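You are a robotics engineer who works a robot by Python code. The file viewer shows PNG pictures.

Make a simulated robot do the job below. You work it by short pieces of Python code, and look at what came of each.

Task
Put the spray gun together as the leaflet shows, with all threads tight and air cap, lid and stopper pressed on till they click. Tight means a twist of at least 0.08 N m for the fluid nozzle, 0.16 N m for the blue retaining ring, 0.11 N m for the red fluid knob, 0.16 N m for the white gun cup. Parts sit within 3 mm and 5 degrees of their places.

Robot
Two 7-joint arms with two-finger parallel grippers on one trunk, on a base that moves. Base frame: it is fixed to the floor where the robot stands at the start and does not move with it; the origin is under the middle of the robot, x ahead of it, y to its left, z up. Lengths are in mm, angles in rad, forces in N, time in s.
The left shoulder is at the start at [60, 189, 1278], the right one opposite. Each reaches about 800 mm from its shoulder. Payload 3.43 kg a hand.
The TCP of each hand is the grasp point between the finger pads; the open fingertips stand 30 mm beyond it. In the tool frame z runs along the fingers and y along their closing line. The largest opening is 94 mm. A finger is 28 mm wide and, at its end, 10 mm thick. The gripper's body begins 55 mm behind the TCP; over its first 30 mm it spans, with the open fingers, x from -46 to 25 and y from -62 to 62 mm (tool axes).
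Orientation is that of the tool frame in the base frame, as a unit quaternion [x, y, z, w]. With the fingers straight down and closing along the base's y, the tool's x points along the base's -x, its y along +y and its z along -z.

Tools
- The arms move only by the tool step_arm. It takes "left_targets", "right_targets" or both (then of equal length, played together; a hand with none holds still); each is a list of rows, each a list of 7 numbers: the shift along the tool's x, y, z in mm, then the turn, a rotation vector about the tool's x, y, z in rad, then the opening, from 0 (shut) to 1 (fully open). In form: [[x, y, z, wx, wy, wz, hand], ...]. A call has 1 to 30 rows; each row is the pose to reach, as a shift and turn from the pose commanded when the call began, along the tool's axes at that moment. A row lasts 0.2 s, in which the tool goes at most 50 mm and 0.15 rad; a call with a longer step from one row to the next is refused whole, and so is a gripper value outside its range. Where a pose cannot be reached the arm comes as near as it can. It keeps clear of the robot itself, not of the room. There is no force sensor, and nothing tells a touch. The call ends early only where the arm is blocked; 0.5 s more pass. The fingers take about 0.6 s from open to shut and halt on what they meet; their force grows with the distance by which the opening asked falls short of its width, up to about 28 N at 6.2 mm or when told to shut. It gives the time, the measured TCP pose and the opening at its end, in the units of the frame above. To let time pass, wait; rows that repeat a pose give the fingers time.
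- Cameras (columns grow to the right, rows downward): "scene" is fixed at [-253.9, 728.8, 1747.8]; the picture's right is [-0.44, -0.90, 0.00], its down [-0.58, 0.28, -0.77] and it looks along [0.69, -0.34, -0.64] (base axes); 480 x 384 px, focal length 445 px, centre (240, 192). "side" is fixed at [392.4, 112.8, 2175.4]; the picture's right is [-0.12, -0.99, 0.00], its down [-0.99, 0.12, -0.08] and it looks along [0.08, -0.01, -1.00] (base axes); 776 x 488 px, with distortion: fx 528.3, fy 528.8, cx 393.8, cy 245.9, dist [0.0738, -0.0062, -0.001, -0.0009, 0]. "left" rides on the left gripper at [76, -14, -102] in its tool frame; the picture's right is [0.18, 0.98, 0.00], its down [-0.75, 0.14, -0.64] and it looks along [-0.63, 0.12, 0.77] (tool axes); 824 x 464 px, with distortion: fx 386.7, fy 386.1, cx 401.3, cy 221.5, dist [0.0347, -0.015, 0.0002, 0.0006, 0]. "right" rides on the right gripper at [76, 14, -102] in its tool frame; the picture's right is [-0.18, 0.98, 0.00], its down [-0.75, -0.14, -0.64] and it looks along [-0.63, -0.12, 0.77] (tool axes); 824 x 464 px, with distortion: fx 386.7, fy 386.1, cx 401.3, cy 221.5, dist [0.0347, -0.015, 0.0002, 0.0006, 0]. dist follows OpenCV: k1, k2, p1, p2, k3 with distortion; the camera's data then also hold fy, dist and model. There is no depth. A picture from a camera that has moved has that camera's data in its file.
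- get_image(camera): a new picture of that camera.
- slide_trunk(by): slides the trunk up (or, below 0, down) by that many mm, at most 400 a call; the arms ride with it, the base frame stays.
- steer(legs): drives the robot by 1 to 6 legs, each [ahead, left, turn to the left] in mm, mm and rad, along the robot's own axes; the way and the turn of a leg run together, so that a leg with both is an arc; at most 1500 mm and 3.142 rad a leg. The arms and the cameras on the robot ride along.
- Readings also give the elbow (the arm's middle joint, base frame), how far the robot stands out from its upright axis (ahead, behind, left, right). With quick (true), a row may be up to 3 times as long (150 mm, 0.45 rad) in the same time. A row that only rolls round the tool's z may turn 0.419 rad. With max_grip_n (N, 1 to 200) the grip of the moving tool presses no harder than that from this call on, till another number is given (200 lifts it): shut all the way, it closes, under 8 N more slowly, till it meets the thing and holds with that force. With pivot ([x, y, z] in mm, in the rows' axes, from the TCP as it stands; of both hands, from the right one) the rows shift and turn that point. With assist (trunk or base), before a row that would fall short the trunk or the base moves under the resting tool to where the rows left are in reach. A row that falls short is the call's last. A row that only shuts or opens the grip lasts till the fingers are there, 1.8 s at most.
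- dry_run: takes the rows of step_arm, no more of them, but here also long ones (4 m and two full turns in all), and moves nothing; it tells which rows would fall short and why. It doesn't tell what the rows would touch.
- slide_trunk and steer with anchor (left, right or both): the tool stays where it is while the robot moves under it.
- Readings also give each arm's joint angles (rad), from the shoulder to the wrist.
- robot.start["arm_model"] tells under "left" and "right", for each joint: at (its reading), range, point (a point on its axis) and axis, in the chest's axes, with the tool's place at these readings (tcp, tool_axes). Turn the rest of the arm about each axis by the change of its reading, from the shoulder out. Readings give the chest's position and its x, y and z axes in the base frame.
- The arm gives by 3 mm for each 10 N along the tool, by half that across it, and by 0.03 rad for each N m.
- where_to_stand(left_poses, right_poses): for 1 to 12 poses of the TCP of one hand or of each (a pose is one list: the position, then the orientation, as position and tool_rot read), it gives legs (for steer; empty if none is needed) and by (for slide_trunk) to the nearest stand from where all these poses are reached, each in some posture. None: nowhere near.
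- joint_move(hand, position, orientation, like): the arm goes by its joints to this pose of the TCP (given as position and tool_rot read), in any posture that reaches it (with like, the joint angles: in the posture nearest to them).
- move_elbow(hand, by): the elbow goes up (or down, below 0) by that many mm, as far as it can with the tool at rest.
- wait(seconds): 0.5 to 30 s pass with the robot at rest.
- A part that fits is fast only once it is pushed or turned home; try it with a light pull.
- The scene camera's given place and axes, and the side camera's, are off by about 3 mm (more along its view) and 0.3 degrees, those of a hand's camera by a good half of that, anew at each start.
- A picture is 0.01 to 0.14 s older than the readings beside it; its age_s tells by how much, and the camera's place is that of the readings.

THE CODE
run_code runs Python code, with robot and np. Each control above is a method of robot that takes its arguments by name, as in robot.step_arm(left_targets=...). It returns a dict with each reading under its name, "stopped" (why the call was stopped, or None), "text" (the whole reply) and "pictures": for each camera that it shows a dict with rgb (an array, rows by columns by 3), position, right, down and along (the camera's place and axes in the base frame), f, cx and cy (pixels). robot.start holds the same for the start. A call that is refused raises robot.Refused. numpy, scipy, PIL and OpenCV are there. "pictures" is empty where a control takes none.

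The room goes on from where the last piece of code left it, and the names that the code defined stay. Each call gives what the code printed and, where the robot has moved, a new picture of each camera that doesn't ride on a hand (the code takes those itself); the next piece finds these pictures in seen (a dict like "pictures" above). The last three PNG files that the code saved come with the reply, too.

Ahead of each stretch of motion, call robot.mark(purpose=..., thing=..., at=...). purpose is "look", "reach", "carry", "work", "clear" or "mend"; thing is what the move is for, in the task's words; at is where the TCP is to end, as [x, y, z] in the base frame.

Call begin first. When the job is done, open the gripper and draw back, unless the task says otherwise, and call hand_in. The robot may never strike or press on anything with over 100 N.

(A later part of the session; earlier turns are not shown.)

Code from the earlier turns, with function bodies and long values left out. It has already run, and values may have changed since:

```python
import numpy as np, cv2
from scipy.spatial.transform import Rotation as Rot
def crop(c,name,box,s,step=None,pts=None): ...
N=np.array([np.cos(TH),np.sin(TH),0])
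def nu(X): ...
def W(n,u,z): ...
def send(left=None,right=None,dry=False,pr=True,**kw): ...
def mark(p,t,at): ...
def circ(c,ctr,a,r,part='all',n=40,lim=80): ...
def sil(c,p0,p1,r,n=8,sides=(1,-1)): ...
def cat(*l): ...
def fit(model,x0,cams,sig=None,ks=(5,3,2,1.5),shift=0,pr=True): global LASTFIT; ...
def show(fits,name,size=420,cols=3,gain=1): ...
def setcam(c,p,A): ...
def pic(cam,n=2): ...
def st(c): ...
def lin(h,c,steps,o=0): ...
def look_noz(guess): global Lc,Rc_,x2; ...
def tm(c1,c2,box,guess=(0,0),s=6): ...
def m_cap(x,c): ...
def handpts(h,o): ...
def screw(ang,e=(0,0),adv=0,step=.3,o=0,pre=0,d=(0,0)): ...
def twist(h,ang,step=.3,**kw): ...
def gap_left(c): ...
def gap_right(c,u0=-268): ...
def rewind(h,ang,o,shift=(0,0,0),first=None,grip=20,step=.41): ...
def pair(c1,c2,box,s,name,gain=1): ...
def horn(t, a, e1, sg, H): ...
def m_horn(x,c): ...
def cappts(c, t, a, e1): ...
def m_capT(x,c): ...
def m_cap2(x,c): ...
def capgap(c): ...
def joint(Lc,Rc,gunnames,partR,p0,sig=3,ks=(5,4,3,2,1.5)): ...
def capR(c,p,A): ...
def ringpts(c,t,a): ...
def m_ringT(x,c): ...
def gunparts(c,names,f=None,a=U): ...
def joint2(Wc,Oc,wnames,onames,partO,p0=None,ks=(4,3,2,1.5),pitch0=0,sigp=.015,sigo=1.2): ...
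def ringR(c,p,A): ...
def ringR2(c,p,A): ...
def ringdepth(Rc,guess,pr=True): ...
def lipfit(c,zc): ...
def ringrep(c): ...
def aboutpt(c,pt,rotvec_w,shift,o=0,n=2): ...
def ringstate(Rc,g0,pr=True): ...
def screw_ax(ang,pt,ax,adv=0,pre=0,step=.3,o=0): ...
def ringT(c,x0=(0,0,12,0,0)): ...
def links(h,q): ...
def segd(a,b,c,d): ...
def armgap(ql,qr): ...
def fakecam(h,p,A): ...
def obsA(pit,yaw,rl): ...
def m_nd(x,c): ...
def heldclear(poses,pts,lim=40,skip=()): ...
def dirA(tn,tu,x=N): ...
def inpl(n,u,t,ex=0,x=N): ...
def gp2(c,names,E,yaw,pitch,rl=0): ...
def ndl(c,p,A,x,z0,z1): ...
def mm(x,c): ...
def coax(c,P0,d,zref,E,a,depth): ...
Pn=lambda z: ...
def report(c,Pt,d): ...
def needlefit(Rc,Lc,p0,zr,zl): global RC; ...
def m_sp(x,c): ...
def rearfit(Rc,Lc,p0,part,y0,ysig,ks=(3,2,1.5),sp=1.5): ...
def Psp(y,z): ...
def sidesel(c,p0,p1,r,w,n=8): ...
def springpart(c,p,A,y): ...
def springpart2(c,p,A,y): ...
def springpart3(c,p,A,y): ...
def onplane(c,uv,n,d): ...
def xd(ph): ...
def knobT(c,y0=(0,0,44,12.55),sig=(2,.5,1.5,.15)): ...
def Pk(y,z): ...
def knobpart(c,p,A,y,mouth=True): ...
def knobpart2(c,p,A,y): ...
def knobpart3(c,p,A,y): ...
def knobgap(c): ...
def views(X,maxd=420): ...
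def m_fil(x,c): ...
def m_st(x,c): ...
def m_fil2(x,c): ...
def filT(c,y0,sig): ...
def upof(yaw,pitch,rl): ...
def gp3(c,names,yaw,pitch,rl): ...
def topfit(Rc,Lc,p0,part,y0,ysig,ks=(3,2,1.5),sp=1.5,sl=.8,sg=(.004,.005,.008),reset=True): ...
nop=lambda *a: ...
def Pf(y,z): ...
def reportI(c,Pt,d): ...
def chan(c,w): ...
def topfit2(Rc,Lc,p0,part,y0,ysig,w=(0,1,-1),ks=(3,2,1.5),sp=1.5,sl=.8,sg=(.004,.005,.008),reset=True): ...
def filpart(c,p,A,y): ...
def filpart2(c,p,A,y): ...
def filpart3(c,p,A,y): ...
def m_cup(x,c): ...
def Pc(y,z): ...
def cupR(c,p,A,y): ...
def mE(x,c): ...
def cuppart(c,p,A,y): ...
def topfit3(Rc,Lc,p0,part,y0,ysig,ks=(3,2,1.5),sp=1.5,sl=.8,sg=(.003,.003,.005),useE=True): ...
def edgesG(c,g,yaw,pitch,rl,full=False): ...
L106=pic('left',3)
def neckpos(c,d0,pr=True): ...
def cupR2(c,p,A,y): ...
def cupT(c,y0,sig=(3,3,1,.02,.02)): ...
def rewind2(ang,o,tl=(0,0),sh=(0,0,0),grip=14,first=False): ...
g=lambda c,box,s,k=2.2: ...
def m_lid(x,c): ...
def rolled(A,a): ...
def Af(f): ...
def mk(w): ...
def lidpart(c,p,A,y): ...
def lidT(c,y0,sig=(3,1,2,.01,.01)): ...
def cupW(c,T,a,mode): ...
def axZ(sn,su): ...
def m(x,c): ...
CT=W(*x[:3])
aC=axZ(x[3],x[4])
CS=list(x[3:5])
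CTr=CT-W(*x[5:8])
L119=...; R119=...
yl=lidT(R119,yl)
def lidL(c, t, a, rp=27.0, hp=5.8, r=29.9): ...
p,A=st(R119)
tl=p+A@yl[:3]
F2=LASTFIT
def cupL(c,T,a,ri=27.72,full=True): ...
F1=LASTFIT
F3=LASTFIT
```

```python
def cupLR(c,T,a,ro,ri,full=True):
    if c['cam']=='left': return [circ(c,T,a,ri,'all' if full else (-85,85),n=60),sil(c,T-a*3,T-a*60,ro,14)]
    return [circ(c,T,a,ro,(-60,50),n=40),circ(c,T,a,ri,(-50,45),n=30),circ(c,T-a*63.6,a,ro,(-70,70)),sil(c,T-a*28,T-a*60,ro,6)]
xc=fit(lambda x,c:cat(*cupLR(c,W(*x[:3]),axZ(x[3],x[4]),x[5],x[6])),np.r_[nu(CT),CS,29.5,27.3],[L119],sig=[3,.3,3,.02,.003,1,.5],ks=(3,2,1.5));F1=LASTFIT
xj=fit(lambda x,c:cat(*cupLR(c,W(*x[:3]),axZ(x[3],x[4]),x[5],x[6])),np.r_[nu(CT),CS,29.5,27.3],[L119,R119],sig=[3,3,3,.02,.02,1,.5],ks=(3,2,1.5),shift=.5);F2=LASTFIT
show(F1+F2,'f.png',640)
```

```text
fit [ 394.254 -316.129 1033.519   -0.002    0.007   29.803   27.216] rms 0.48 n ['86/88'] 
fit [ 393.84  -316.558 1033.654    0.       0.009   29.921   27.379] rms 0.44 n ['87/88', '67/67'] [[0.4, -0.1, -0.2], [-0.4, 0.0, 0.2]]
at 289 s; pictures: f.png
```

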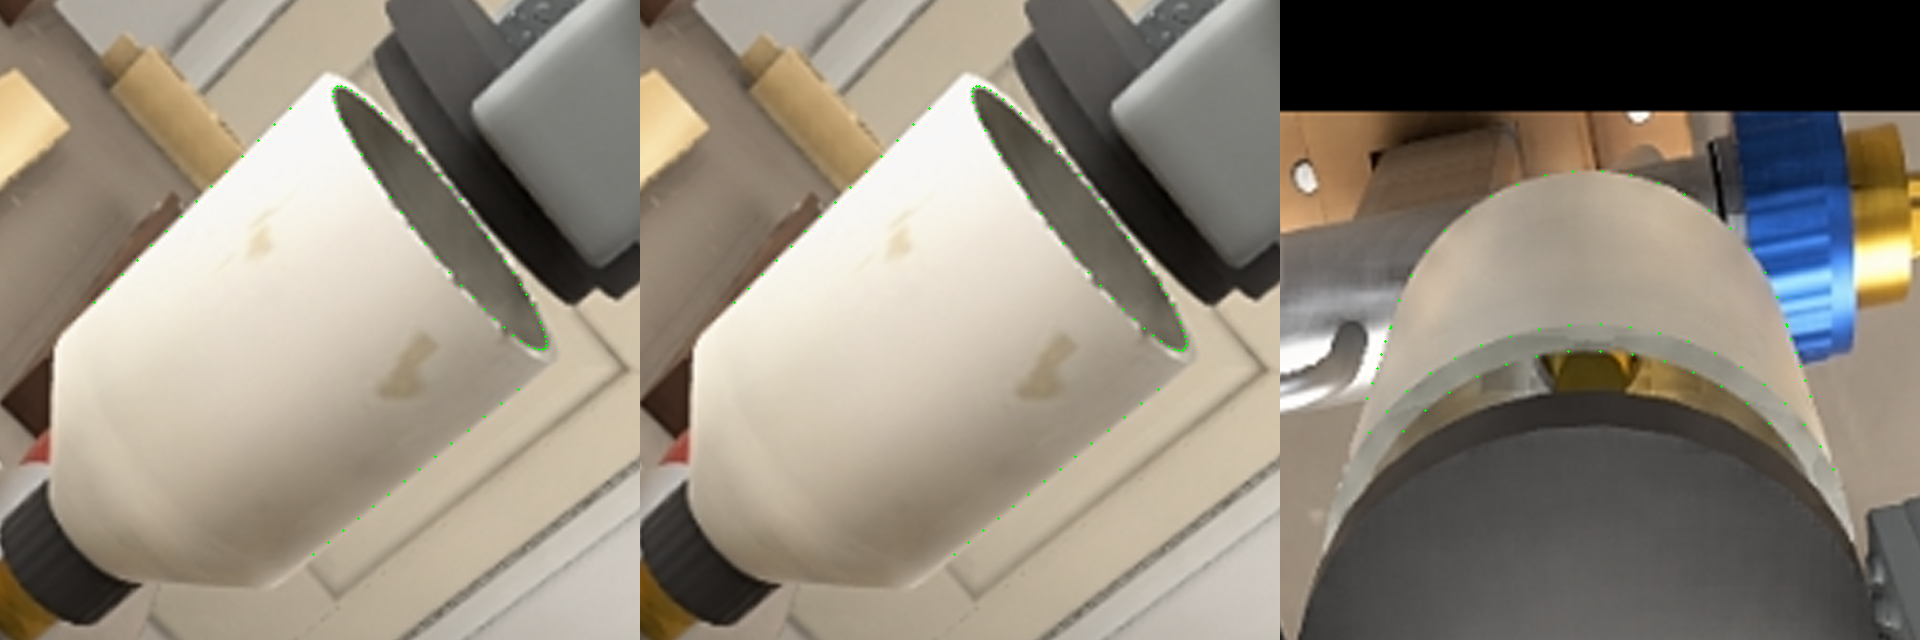

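```python
mark('carry','lid',R119['tp']-N*1-aC*11.3)
send(right=lin('right',R119,[-N*.9-aC*3,-N*.95-aC*6.5,-N*.95-aC*9.3,-N*.95-aC*11.3]))
R120=pic('right');L120=pic('left');setcam(L120,L106['tp'],L106['tA'])
print(nu(R120['tp']))
def lidcheck(Rc,Lc,y0,full=False):
    y=lidT(Rc,y0);F0=LASTFIT
    p,A=st(Rc);t=p+A@y[:3];print('lid top (right)',nu(t))
    xc=fit(lambda x,c:cat(sil(c,W(*x[:3])-aC*3,W(*x[:3])-aC*60,29.85,14),circ(c,W(*x[:3])-aC*99,aC,13.18,(-75,75),n=20)),[394.25,-316.1,1033.55],[Lc],sig=[3,.3,3],ks=(4,3,2,1.5));F1=LASTFIT
    xl=fit(lambda x,c:cat(sil(c,W(*x[:3])+A[:,2]*.5,W(*x[:3])+A[:,2]*8.5,29.9,5),circ(c,W(*x[:3])+A[:,2]*9,-A[:,2],29.9,(-85,-35),n=16),circ(c,W(*x[:3])+A[:,2]*9,-A[:,2],29.9,(50,85),n=12),circ(c,W(*x[:3]),-A[:,2],29.9,(-150,-95),n=16)),nu(t)+[.6,0,-.7],[Lc],sig=[3,.3,3],ks=(4,3,2,1.5));F3=LASTFIT
    show(F0+F1+F3,'f.png',600);print('gap flange-rim',xl[2]-9-xc[2],'dn',xl[0]-xc[0]);return y
yl2=lidcheck(R120,L120,yl);crop(L120,'l.png',(370,10,520,160),6)
```

```text
t 290.7 stopped None
  left [ 401.928 -173.454 1027.7  ] w 92.3 q [ 0.707  0.738  0.911  1.642 -2.108 -1.543 -2.639]
  right [ 392.853 -315.987 1070.4  ] w 57.1 q [-0.744  0.072  0.531  1.993 -0.01   0.55   0.756]
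  ! right joints allow a turn about the tool's z of: [2.094, -3.665]
[ 392.602 -315.737 1070.328]
fit [-0.465 -0.003 23.328 -0.006 -0.   ] rms 0.56 n ['60/71'] 
lid top (right) [ 393.035 -315.986 1047.001]
fit [ 394.416 -316.183 1032.699] rms 0.4 n ['38/38'] 
fit [ 394.    -316.092 1045.42 ] rms 0.33 n ['29/32'] 
gap flange-rim 3.7210796073145502 dn -0.41568787719586453
at 291 s; pictures: scene, side, f.png, l.png
```

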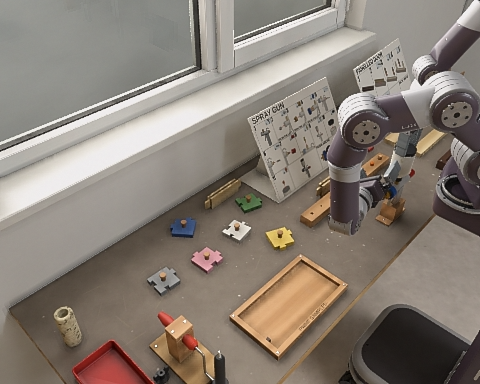

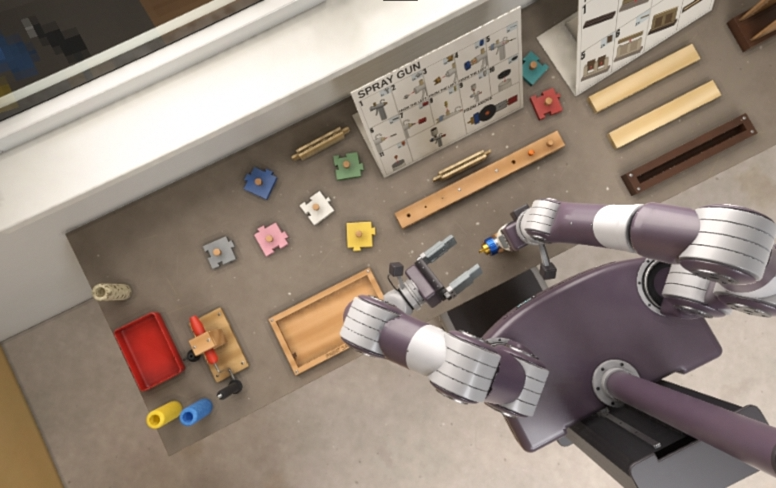

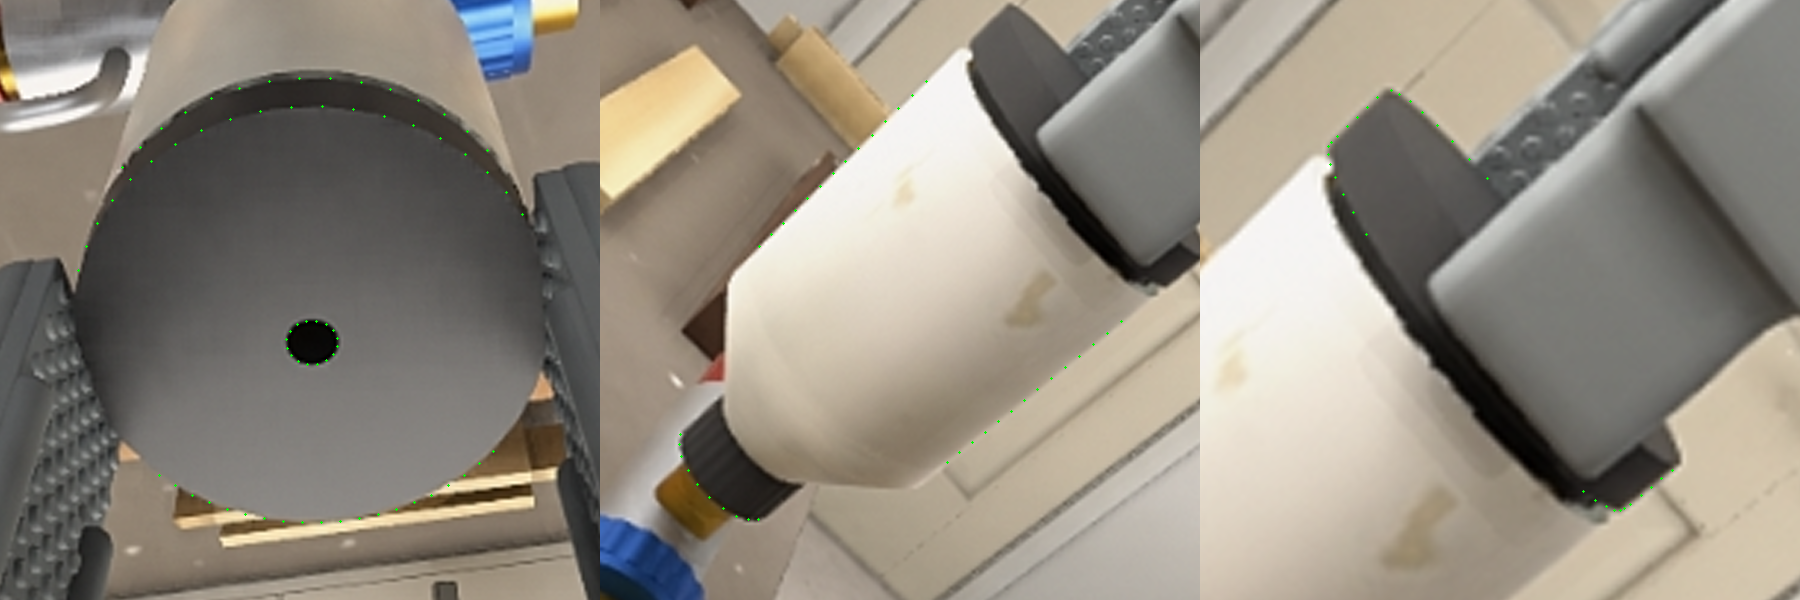

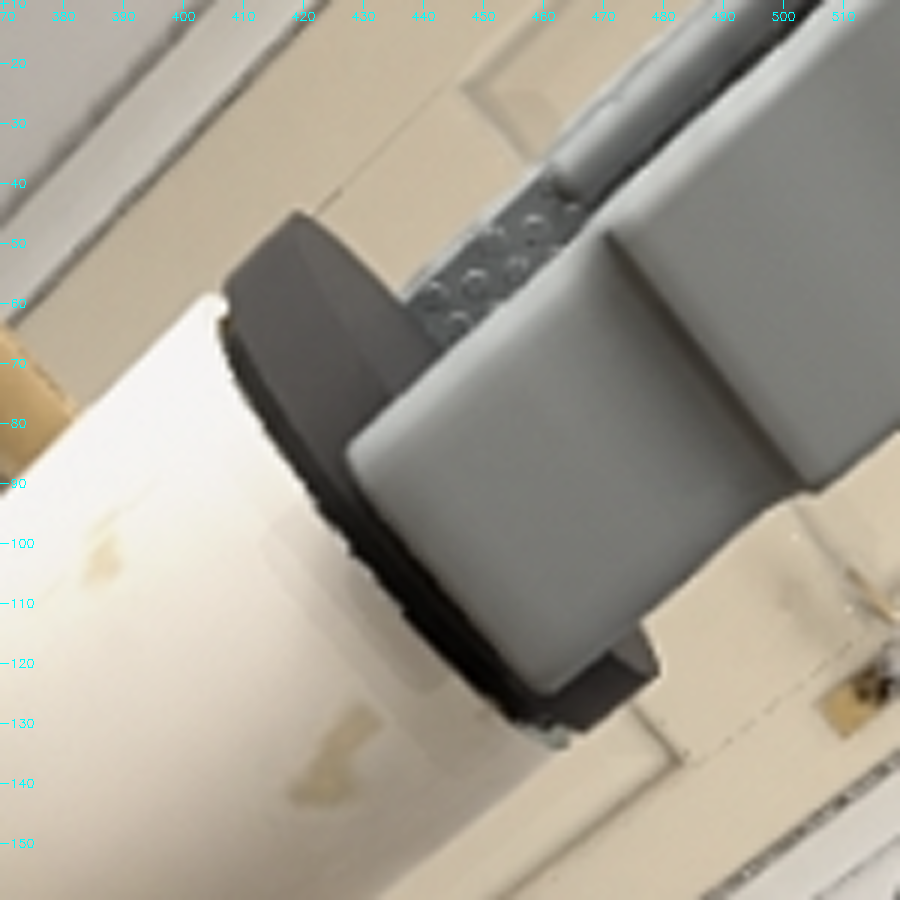

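```python
mark('work','lid',R120['tp']-aC*3.5)
send(right=lin('right',R120,[N*.3-aC*2,N*.3-aC*4,N*.3-aC*6,N*.3-aC*7.5]))
R121=pic('right');L121=pic('left');setcam(L121,L106['tp'],L106['tA'])
print(nu(R121['tp']))
yl3=lidcheck(R121,L121,yl);pair(L120,L121,(270,20,500,260),4,'l.png')
```

```text
t 291.7 stopped None
  left [ 400.373 -173.627 1026.4  ] w 92.3 q [ 0.707  0.74   0.911  1.642 -2.108 -1.543 -2.639]
  right [ 393.49  -314.836 1067.2  ] w 57.1 q [-0.742  0.08   0.536  1.988 -0.01   0.543  0.754]
  ! right joints allow a turn about the tool's z of: [2.094, -3.665]
[ 392.997 -314.631 1067.642]
fit [-0.616 -0.012 23.678 -0.002  0.   ] rms 0.41 n ['61/71'] 
lid top (right) [ 393.621 -314.87  1043.966]
fit [ 395.293 -316.123 1032.471] rms 0.39 n ['38/38'] 
fit [ 395.205 -315.024 1042.604] rms 0.37 n ['32/32'] 
gap flange-rim 1.1327352922796763 dn -0.08804217471003994
at 292 s; pictures: scene, side, f.png, l.png
```

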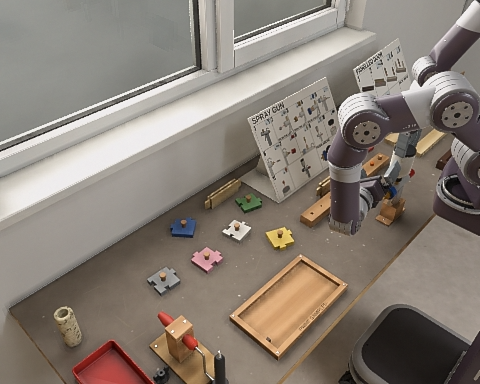

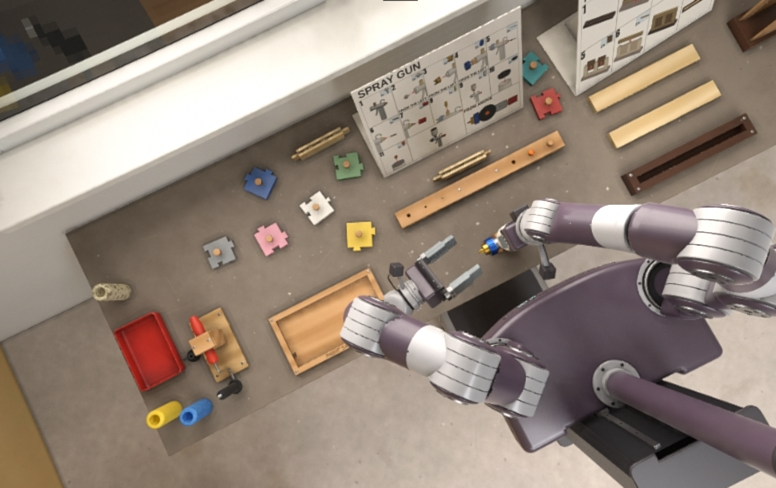

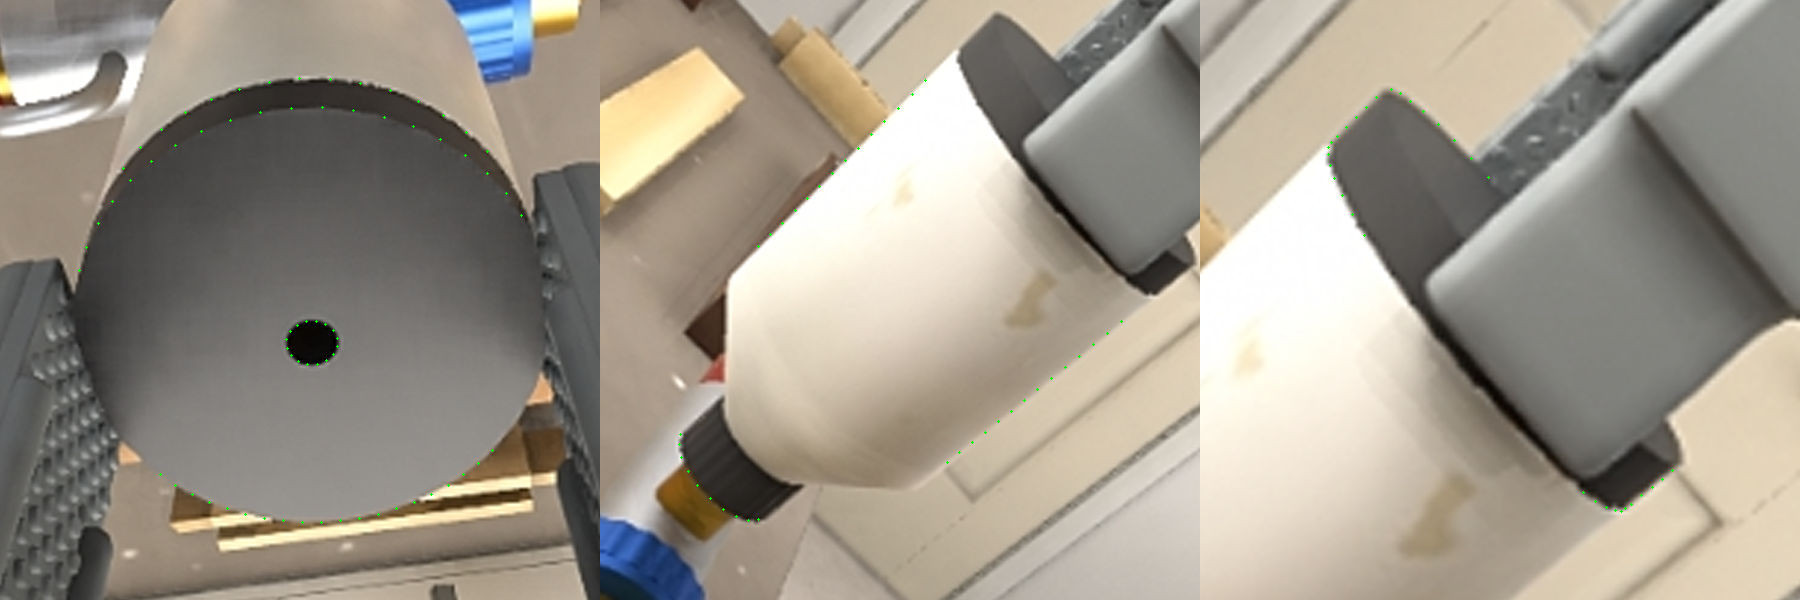

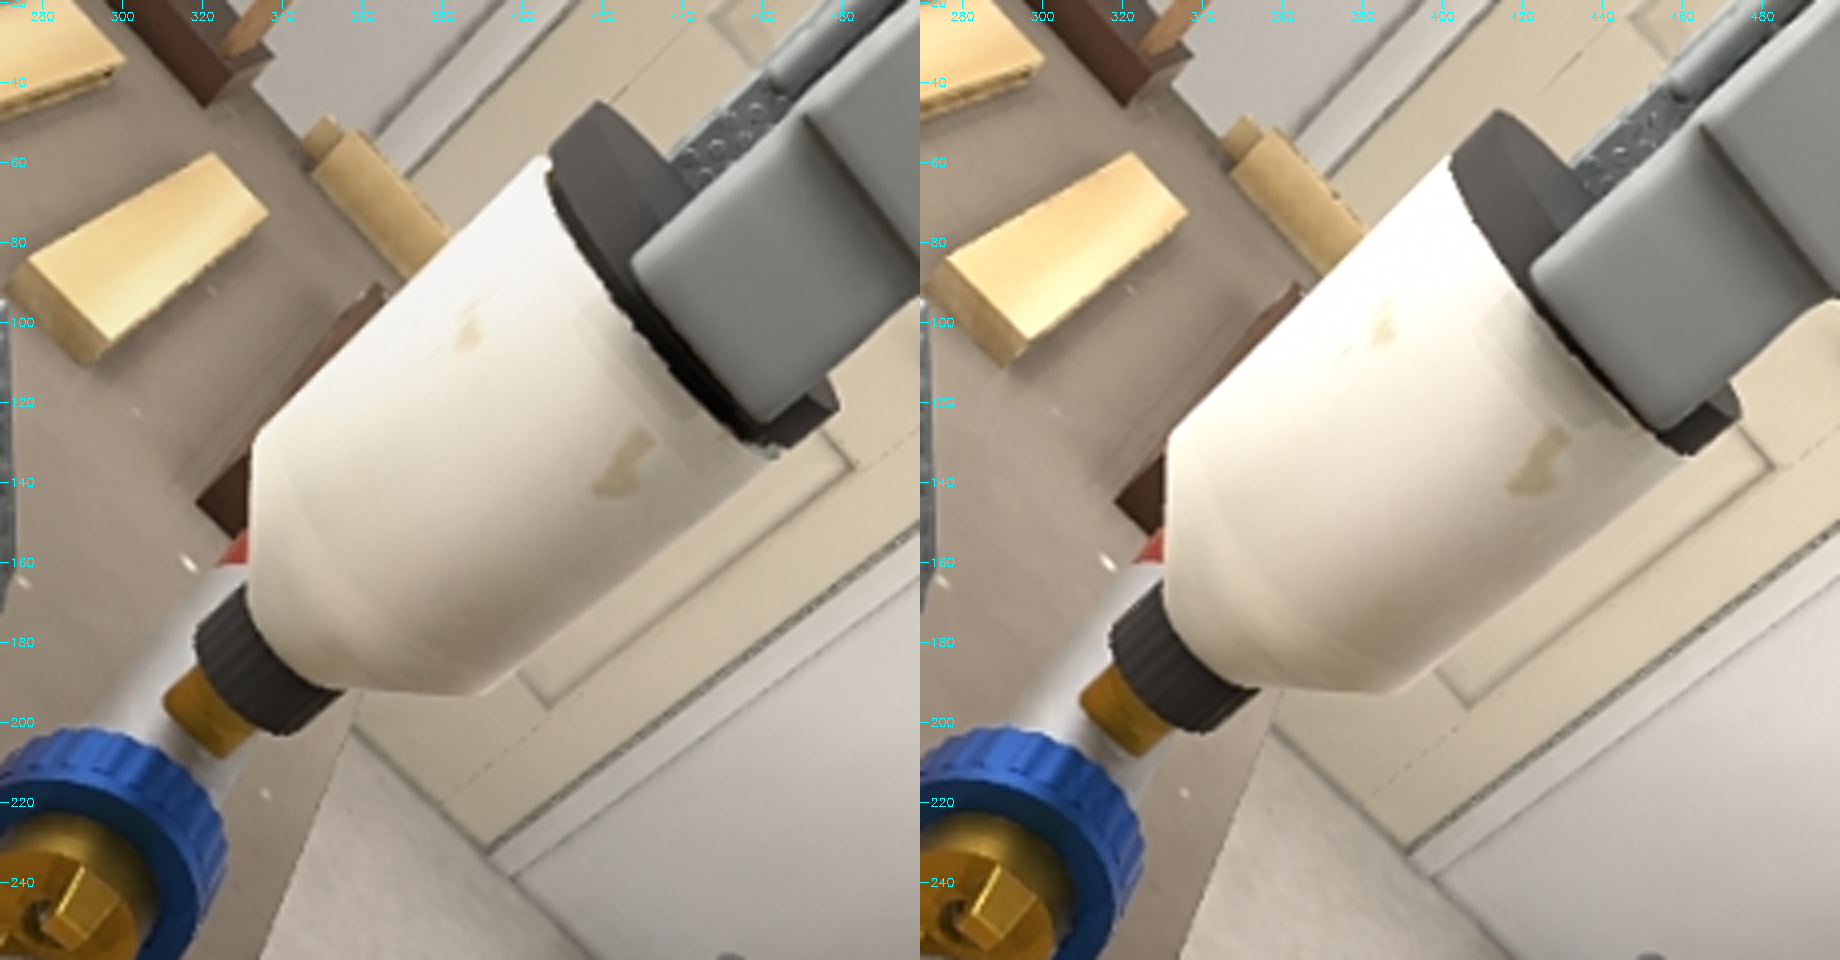

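```python
mark('work','lid',R121['tp'])
send(right=lin('right',R121,[-aC*1.8,-aC*3.4,-aC*4.5]))
R122=pic('right');L122=pic('left');setcam(L122,L106['tp'],L106['tA'])
print(nu(R122['tp']))
yl4=lidcheck(R122,L122,yl);pair(L121,L122,(270,20,500,260),4,'l.png')
```

```text
t 292.7 stopped None
  left [ 401.089 -173.997 1028.   ] w 92.3 q [ 0.707  0.74   0.911  1.641 -2.108 -1.543 -2.639]
  right [ 393.475 -314.298 1067.1  ] w 57.6 q [-0.745  0.084  0.536  1.986 -0.019  0.541  0.761]
  ! right joints allow a turn about the tool's z of: [2.094, -3.665]
[ 393.153 -314.142 1068.189]
fit [-0.659 -0.016 23.653 -0.004  0.003] rms 0.48 n ['64/71'] 
lid top (right) [ 393.889 -314.424 1044.54 ]
fit [ 395.966 -316.116 1032.095] rms 0.41 n ['38/38'] 
fit [ 396.019 -314.59  1042.376] rms 0.42 n ['32/32'] 
gap flange-rim 1.2808845419754107 dn 0.05304040427495238
at 293 s; pictures: scene, side, f.png, l.png
```

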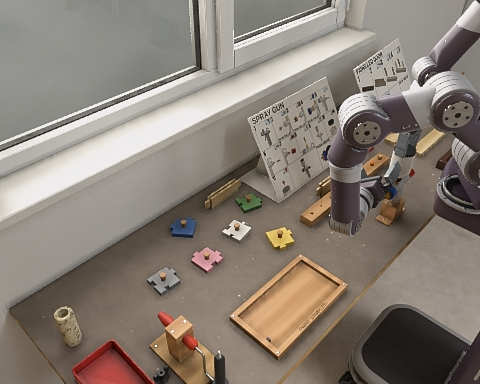

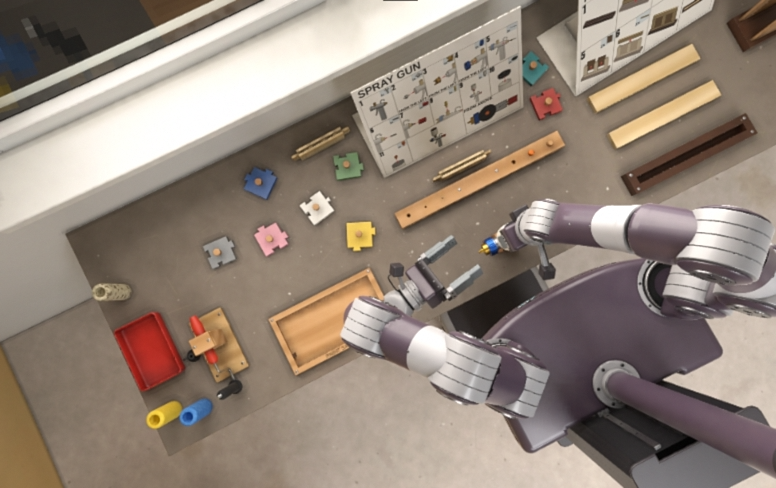

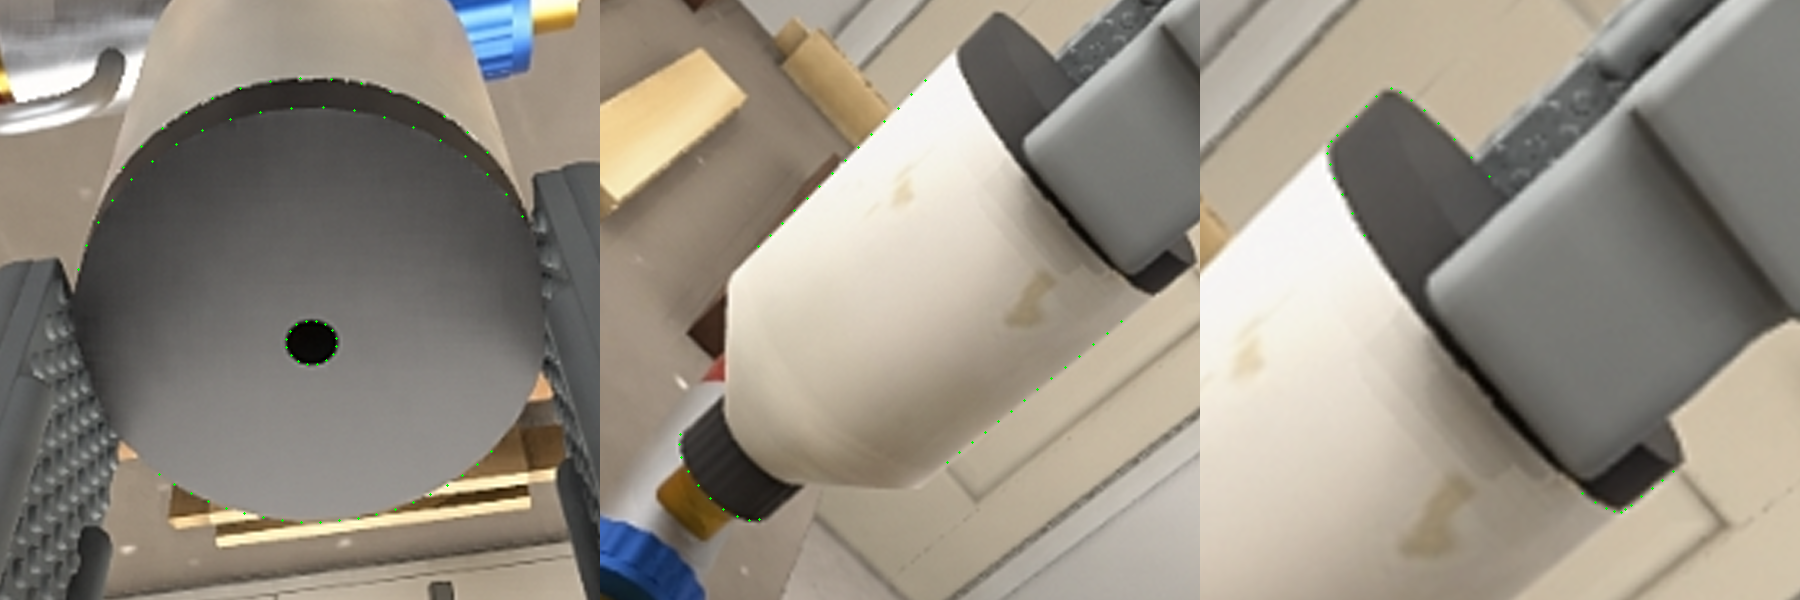

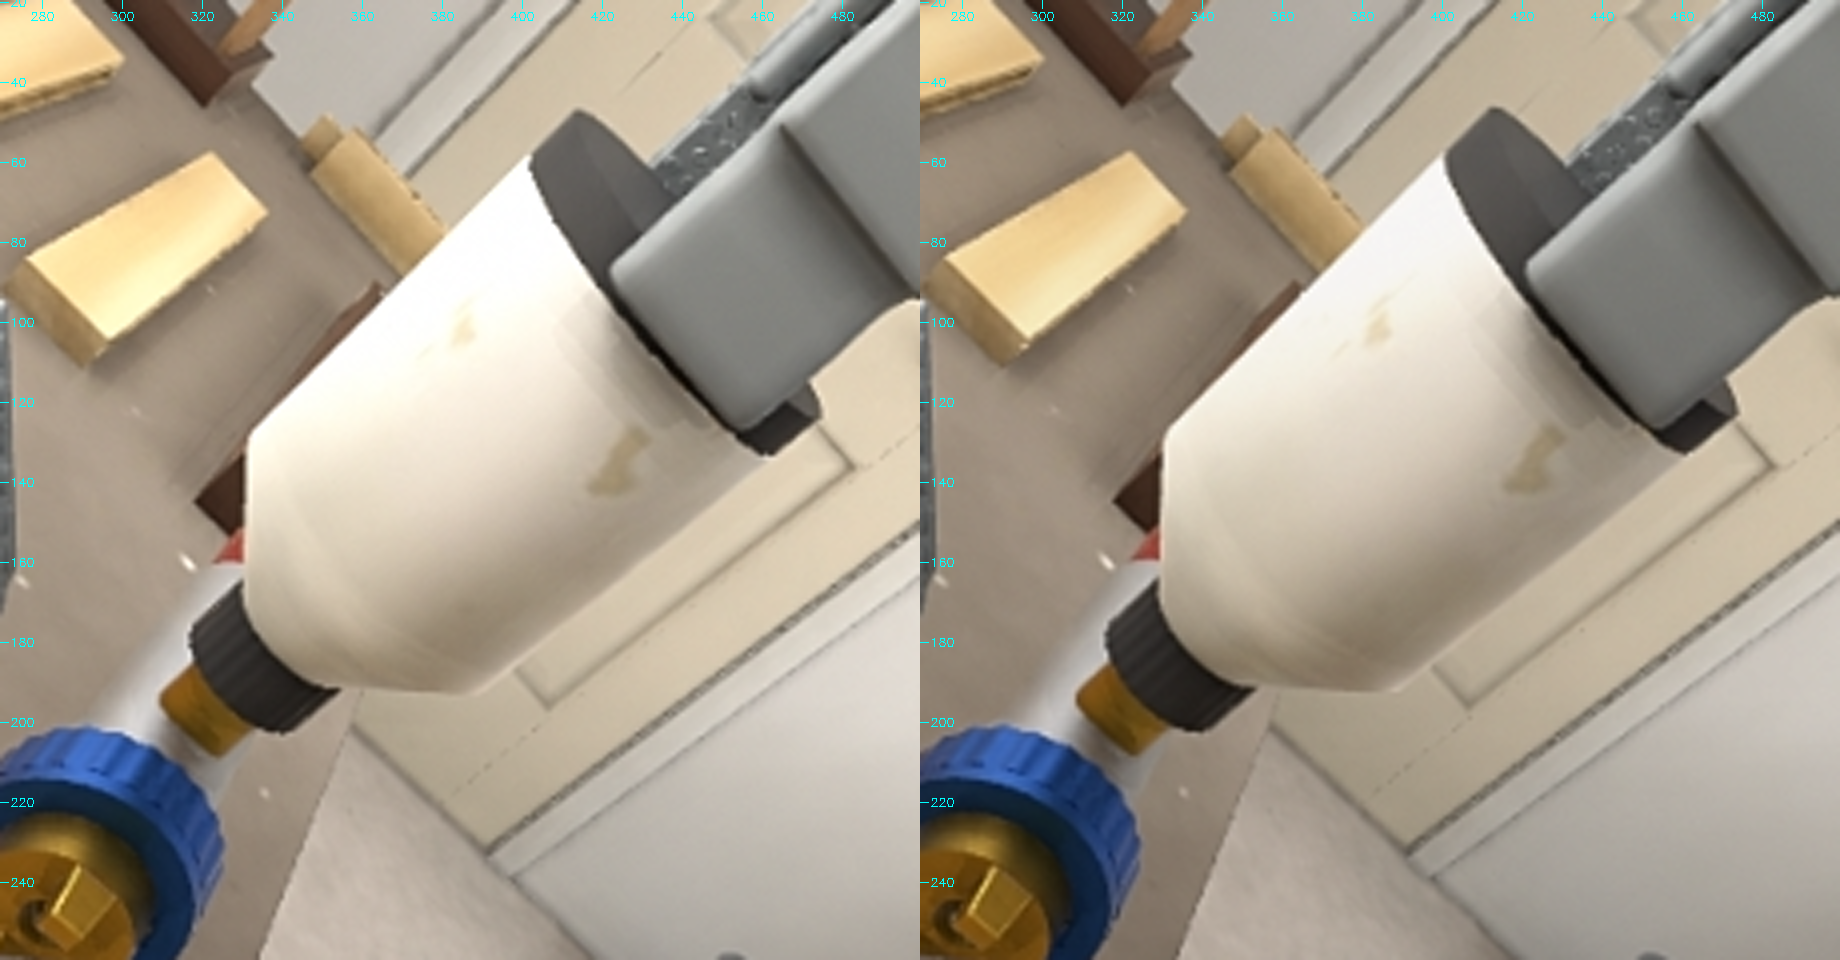

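```python
mark('work','lid',R122['tp']+aC*1.3)
send(right=lin('right',R122,[aC*4,aC*7.5,aC*9.4,aC*10.4]))
R123=pic('right');L123=pic('left');setcam(L123,L106['tp'],L106['tA'])
print(nu(R123['tp']))
yl5=lidcheck(R123,L123,yl);pair(L122,L123,(370,20,500,160),7,'l.png')
```

```text
t 293.6 stopped None
  left [ 402.644 -173.824 1026.8  ] w 92.3 q [ 0.707  0.737  0.911  1.644 -2.108 -1.543 -2.639]
  right [ 393.115 -314.698 1067.2  ] w 57.5 q [-0.749  0.075  0.536  1.993 -0.021  0.539  0.766]
  ! right joints allow a turn about the tool's z of: [2.094, -3.665]
[ 392.852 -314.544 1068.285]
fit [-0.611 -0.018 23.595 -0.001  0.004] rms 0.51 n ['66/71'] 
lid top (right) [ 393.541 -314.823 1044.693]
fit [ 394.309 -316.123 1032.379] rms 0.36 n ['38/38'] 
fit [ 394.226 -315.002 1042.559] rms 0.43 n ['32/32'] 
gap flange-rim 1.18038037078054 dn -0.08320807946307696
at 294 s; pictures: scene, side, f.png, l.png
```

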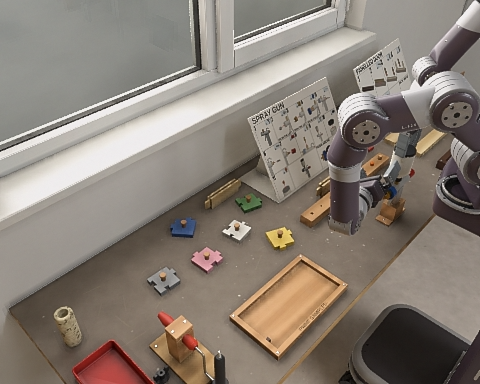

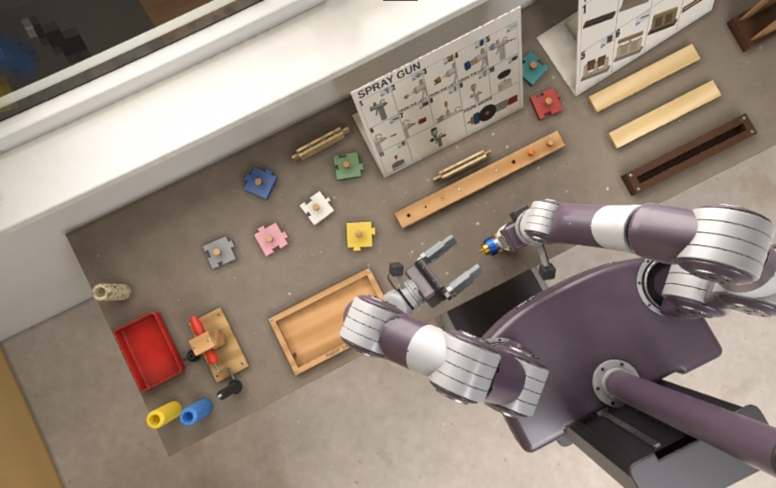

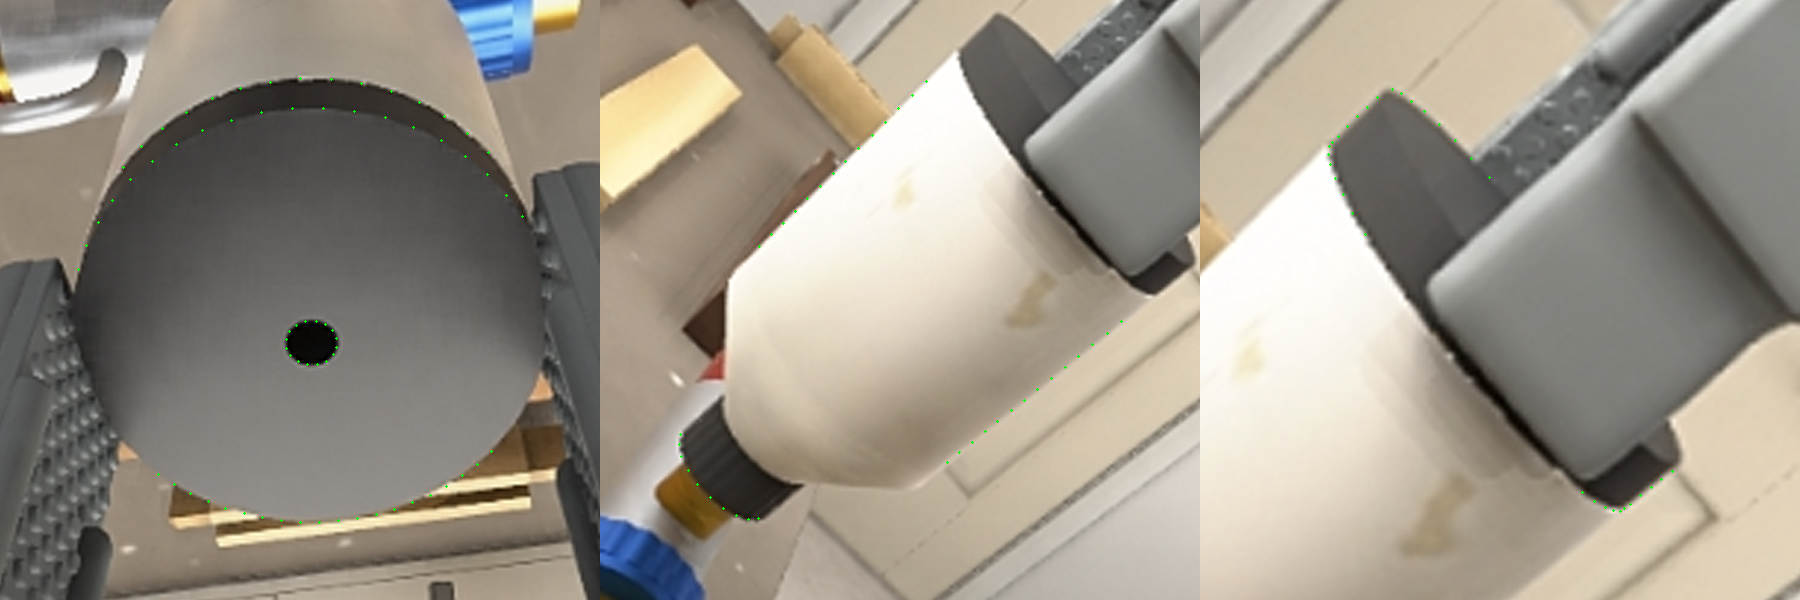

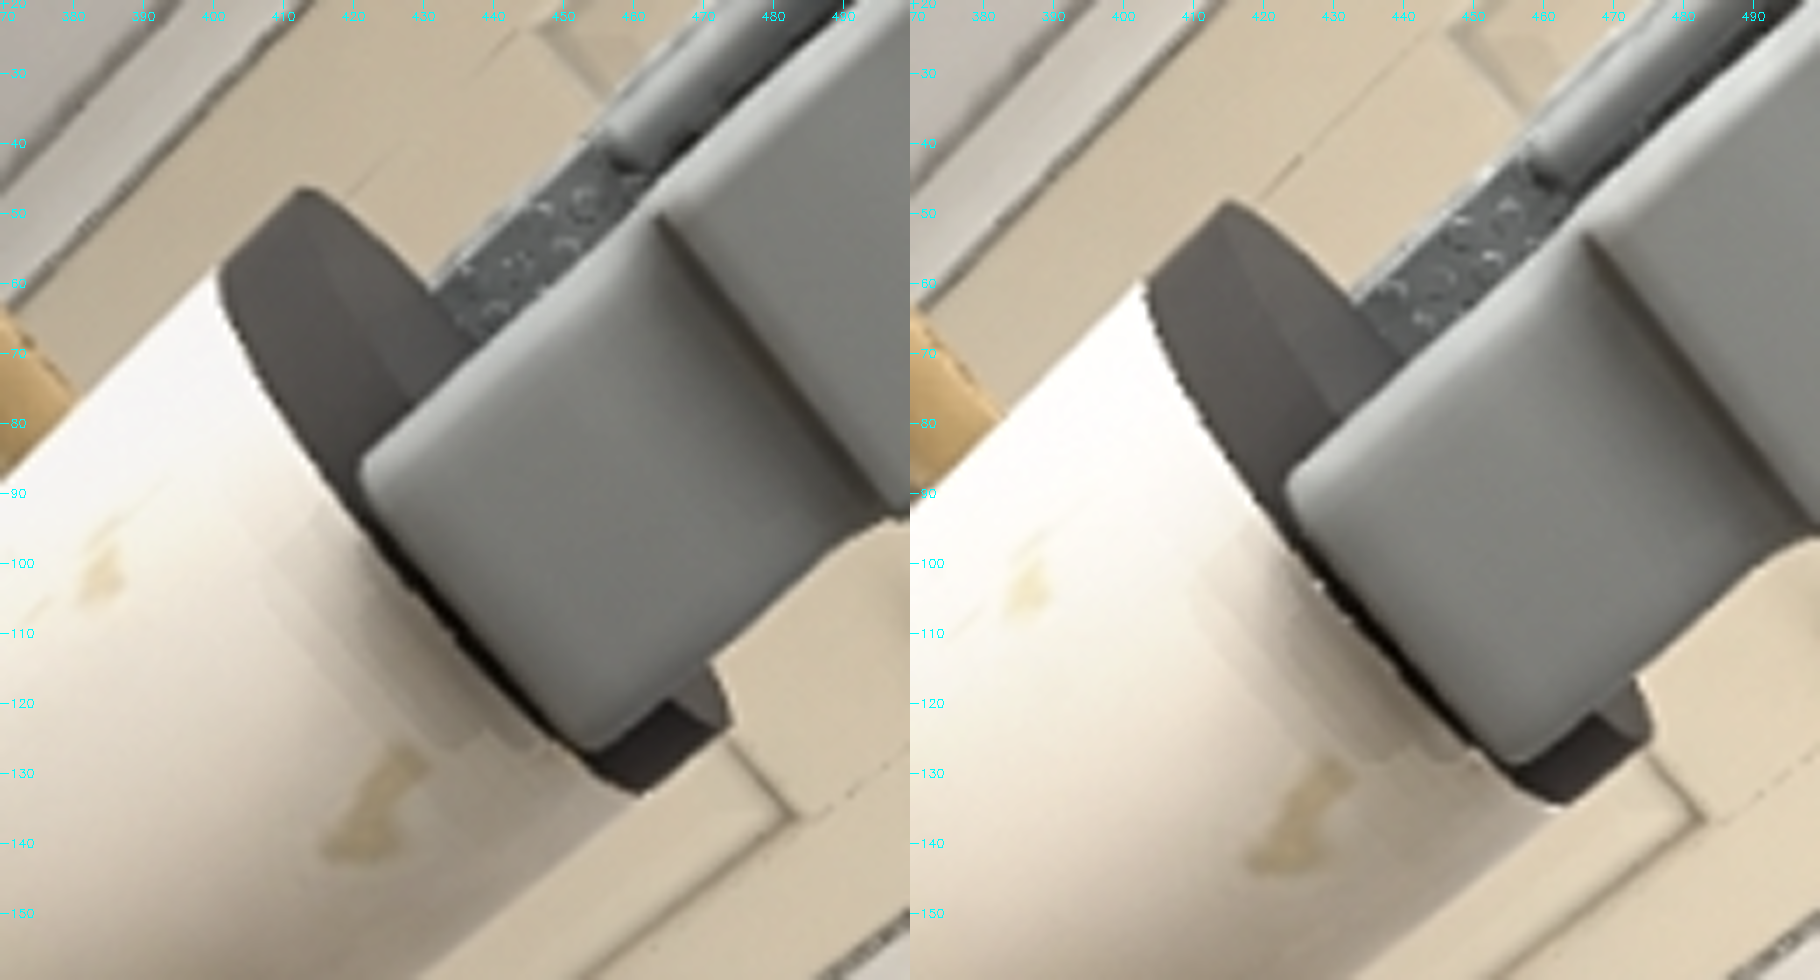

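```python
send(right=lin('right',R123,[aC*.8]))
R124=pic('right');L124=pic('left');setcam(L124,L106['tp'],L106['tA'])
print(nu(R124['tp']))
yl5=lidcheck(R124,L124,yl);pair(L123,L124,(370,20,500,160),7,'l.png')
```

```text
t 293.9 stopped None
  left [ 402.773 -173.764 1026.9  ] w 92.3 q [ 0.707  0.737  0.911  1.644 -2.108 -1.543 -2.639]
  right [ 393.243 -314.639 1067.2  ] w 57.5 q [-0.749  0.075  0.536  1.993 -0.021  0.541  0.766]
  ! right joints allow a turn about the tool's z of: [2.094, -3.665]
[ 392.946 -314.507 1068.328]
fit [-0.588 -0.004 23.549 -0.001  0.003] rms 0.52 n ['67/71'] 
lid top (right) [ 393.604 -314.773 1044.782]
fit [ 394.159 -316.142 1032.325] rms 0.36 n ['38/38'] 
fit [ 394.133 -314.93  1042.453] rms 0.38 n ['32/32'] 
gap flange-rim 1.1278377046210153 dn -0.025562866154245967
at 294 s; pictures: scene, side, f.png, l.png
```

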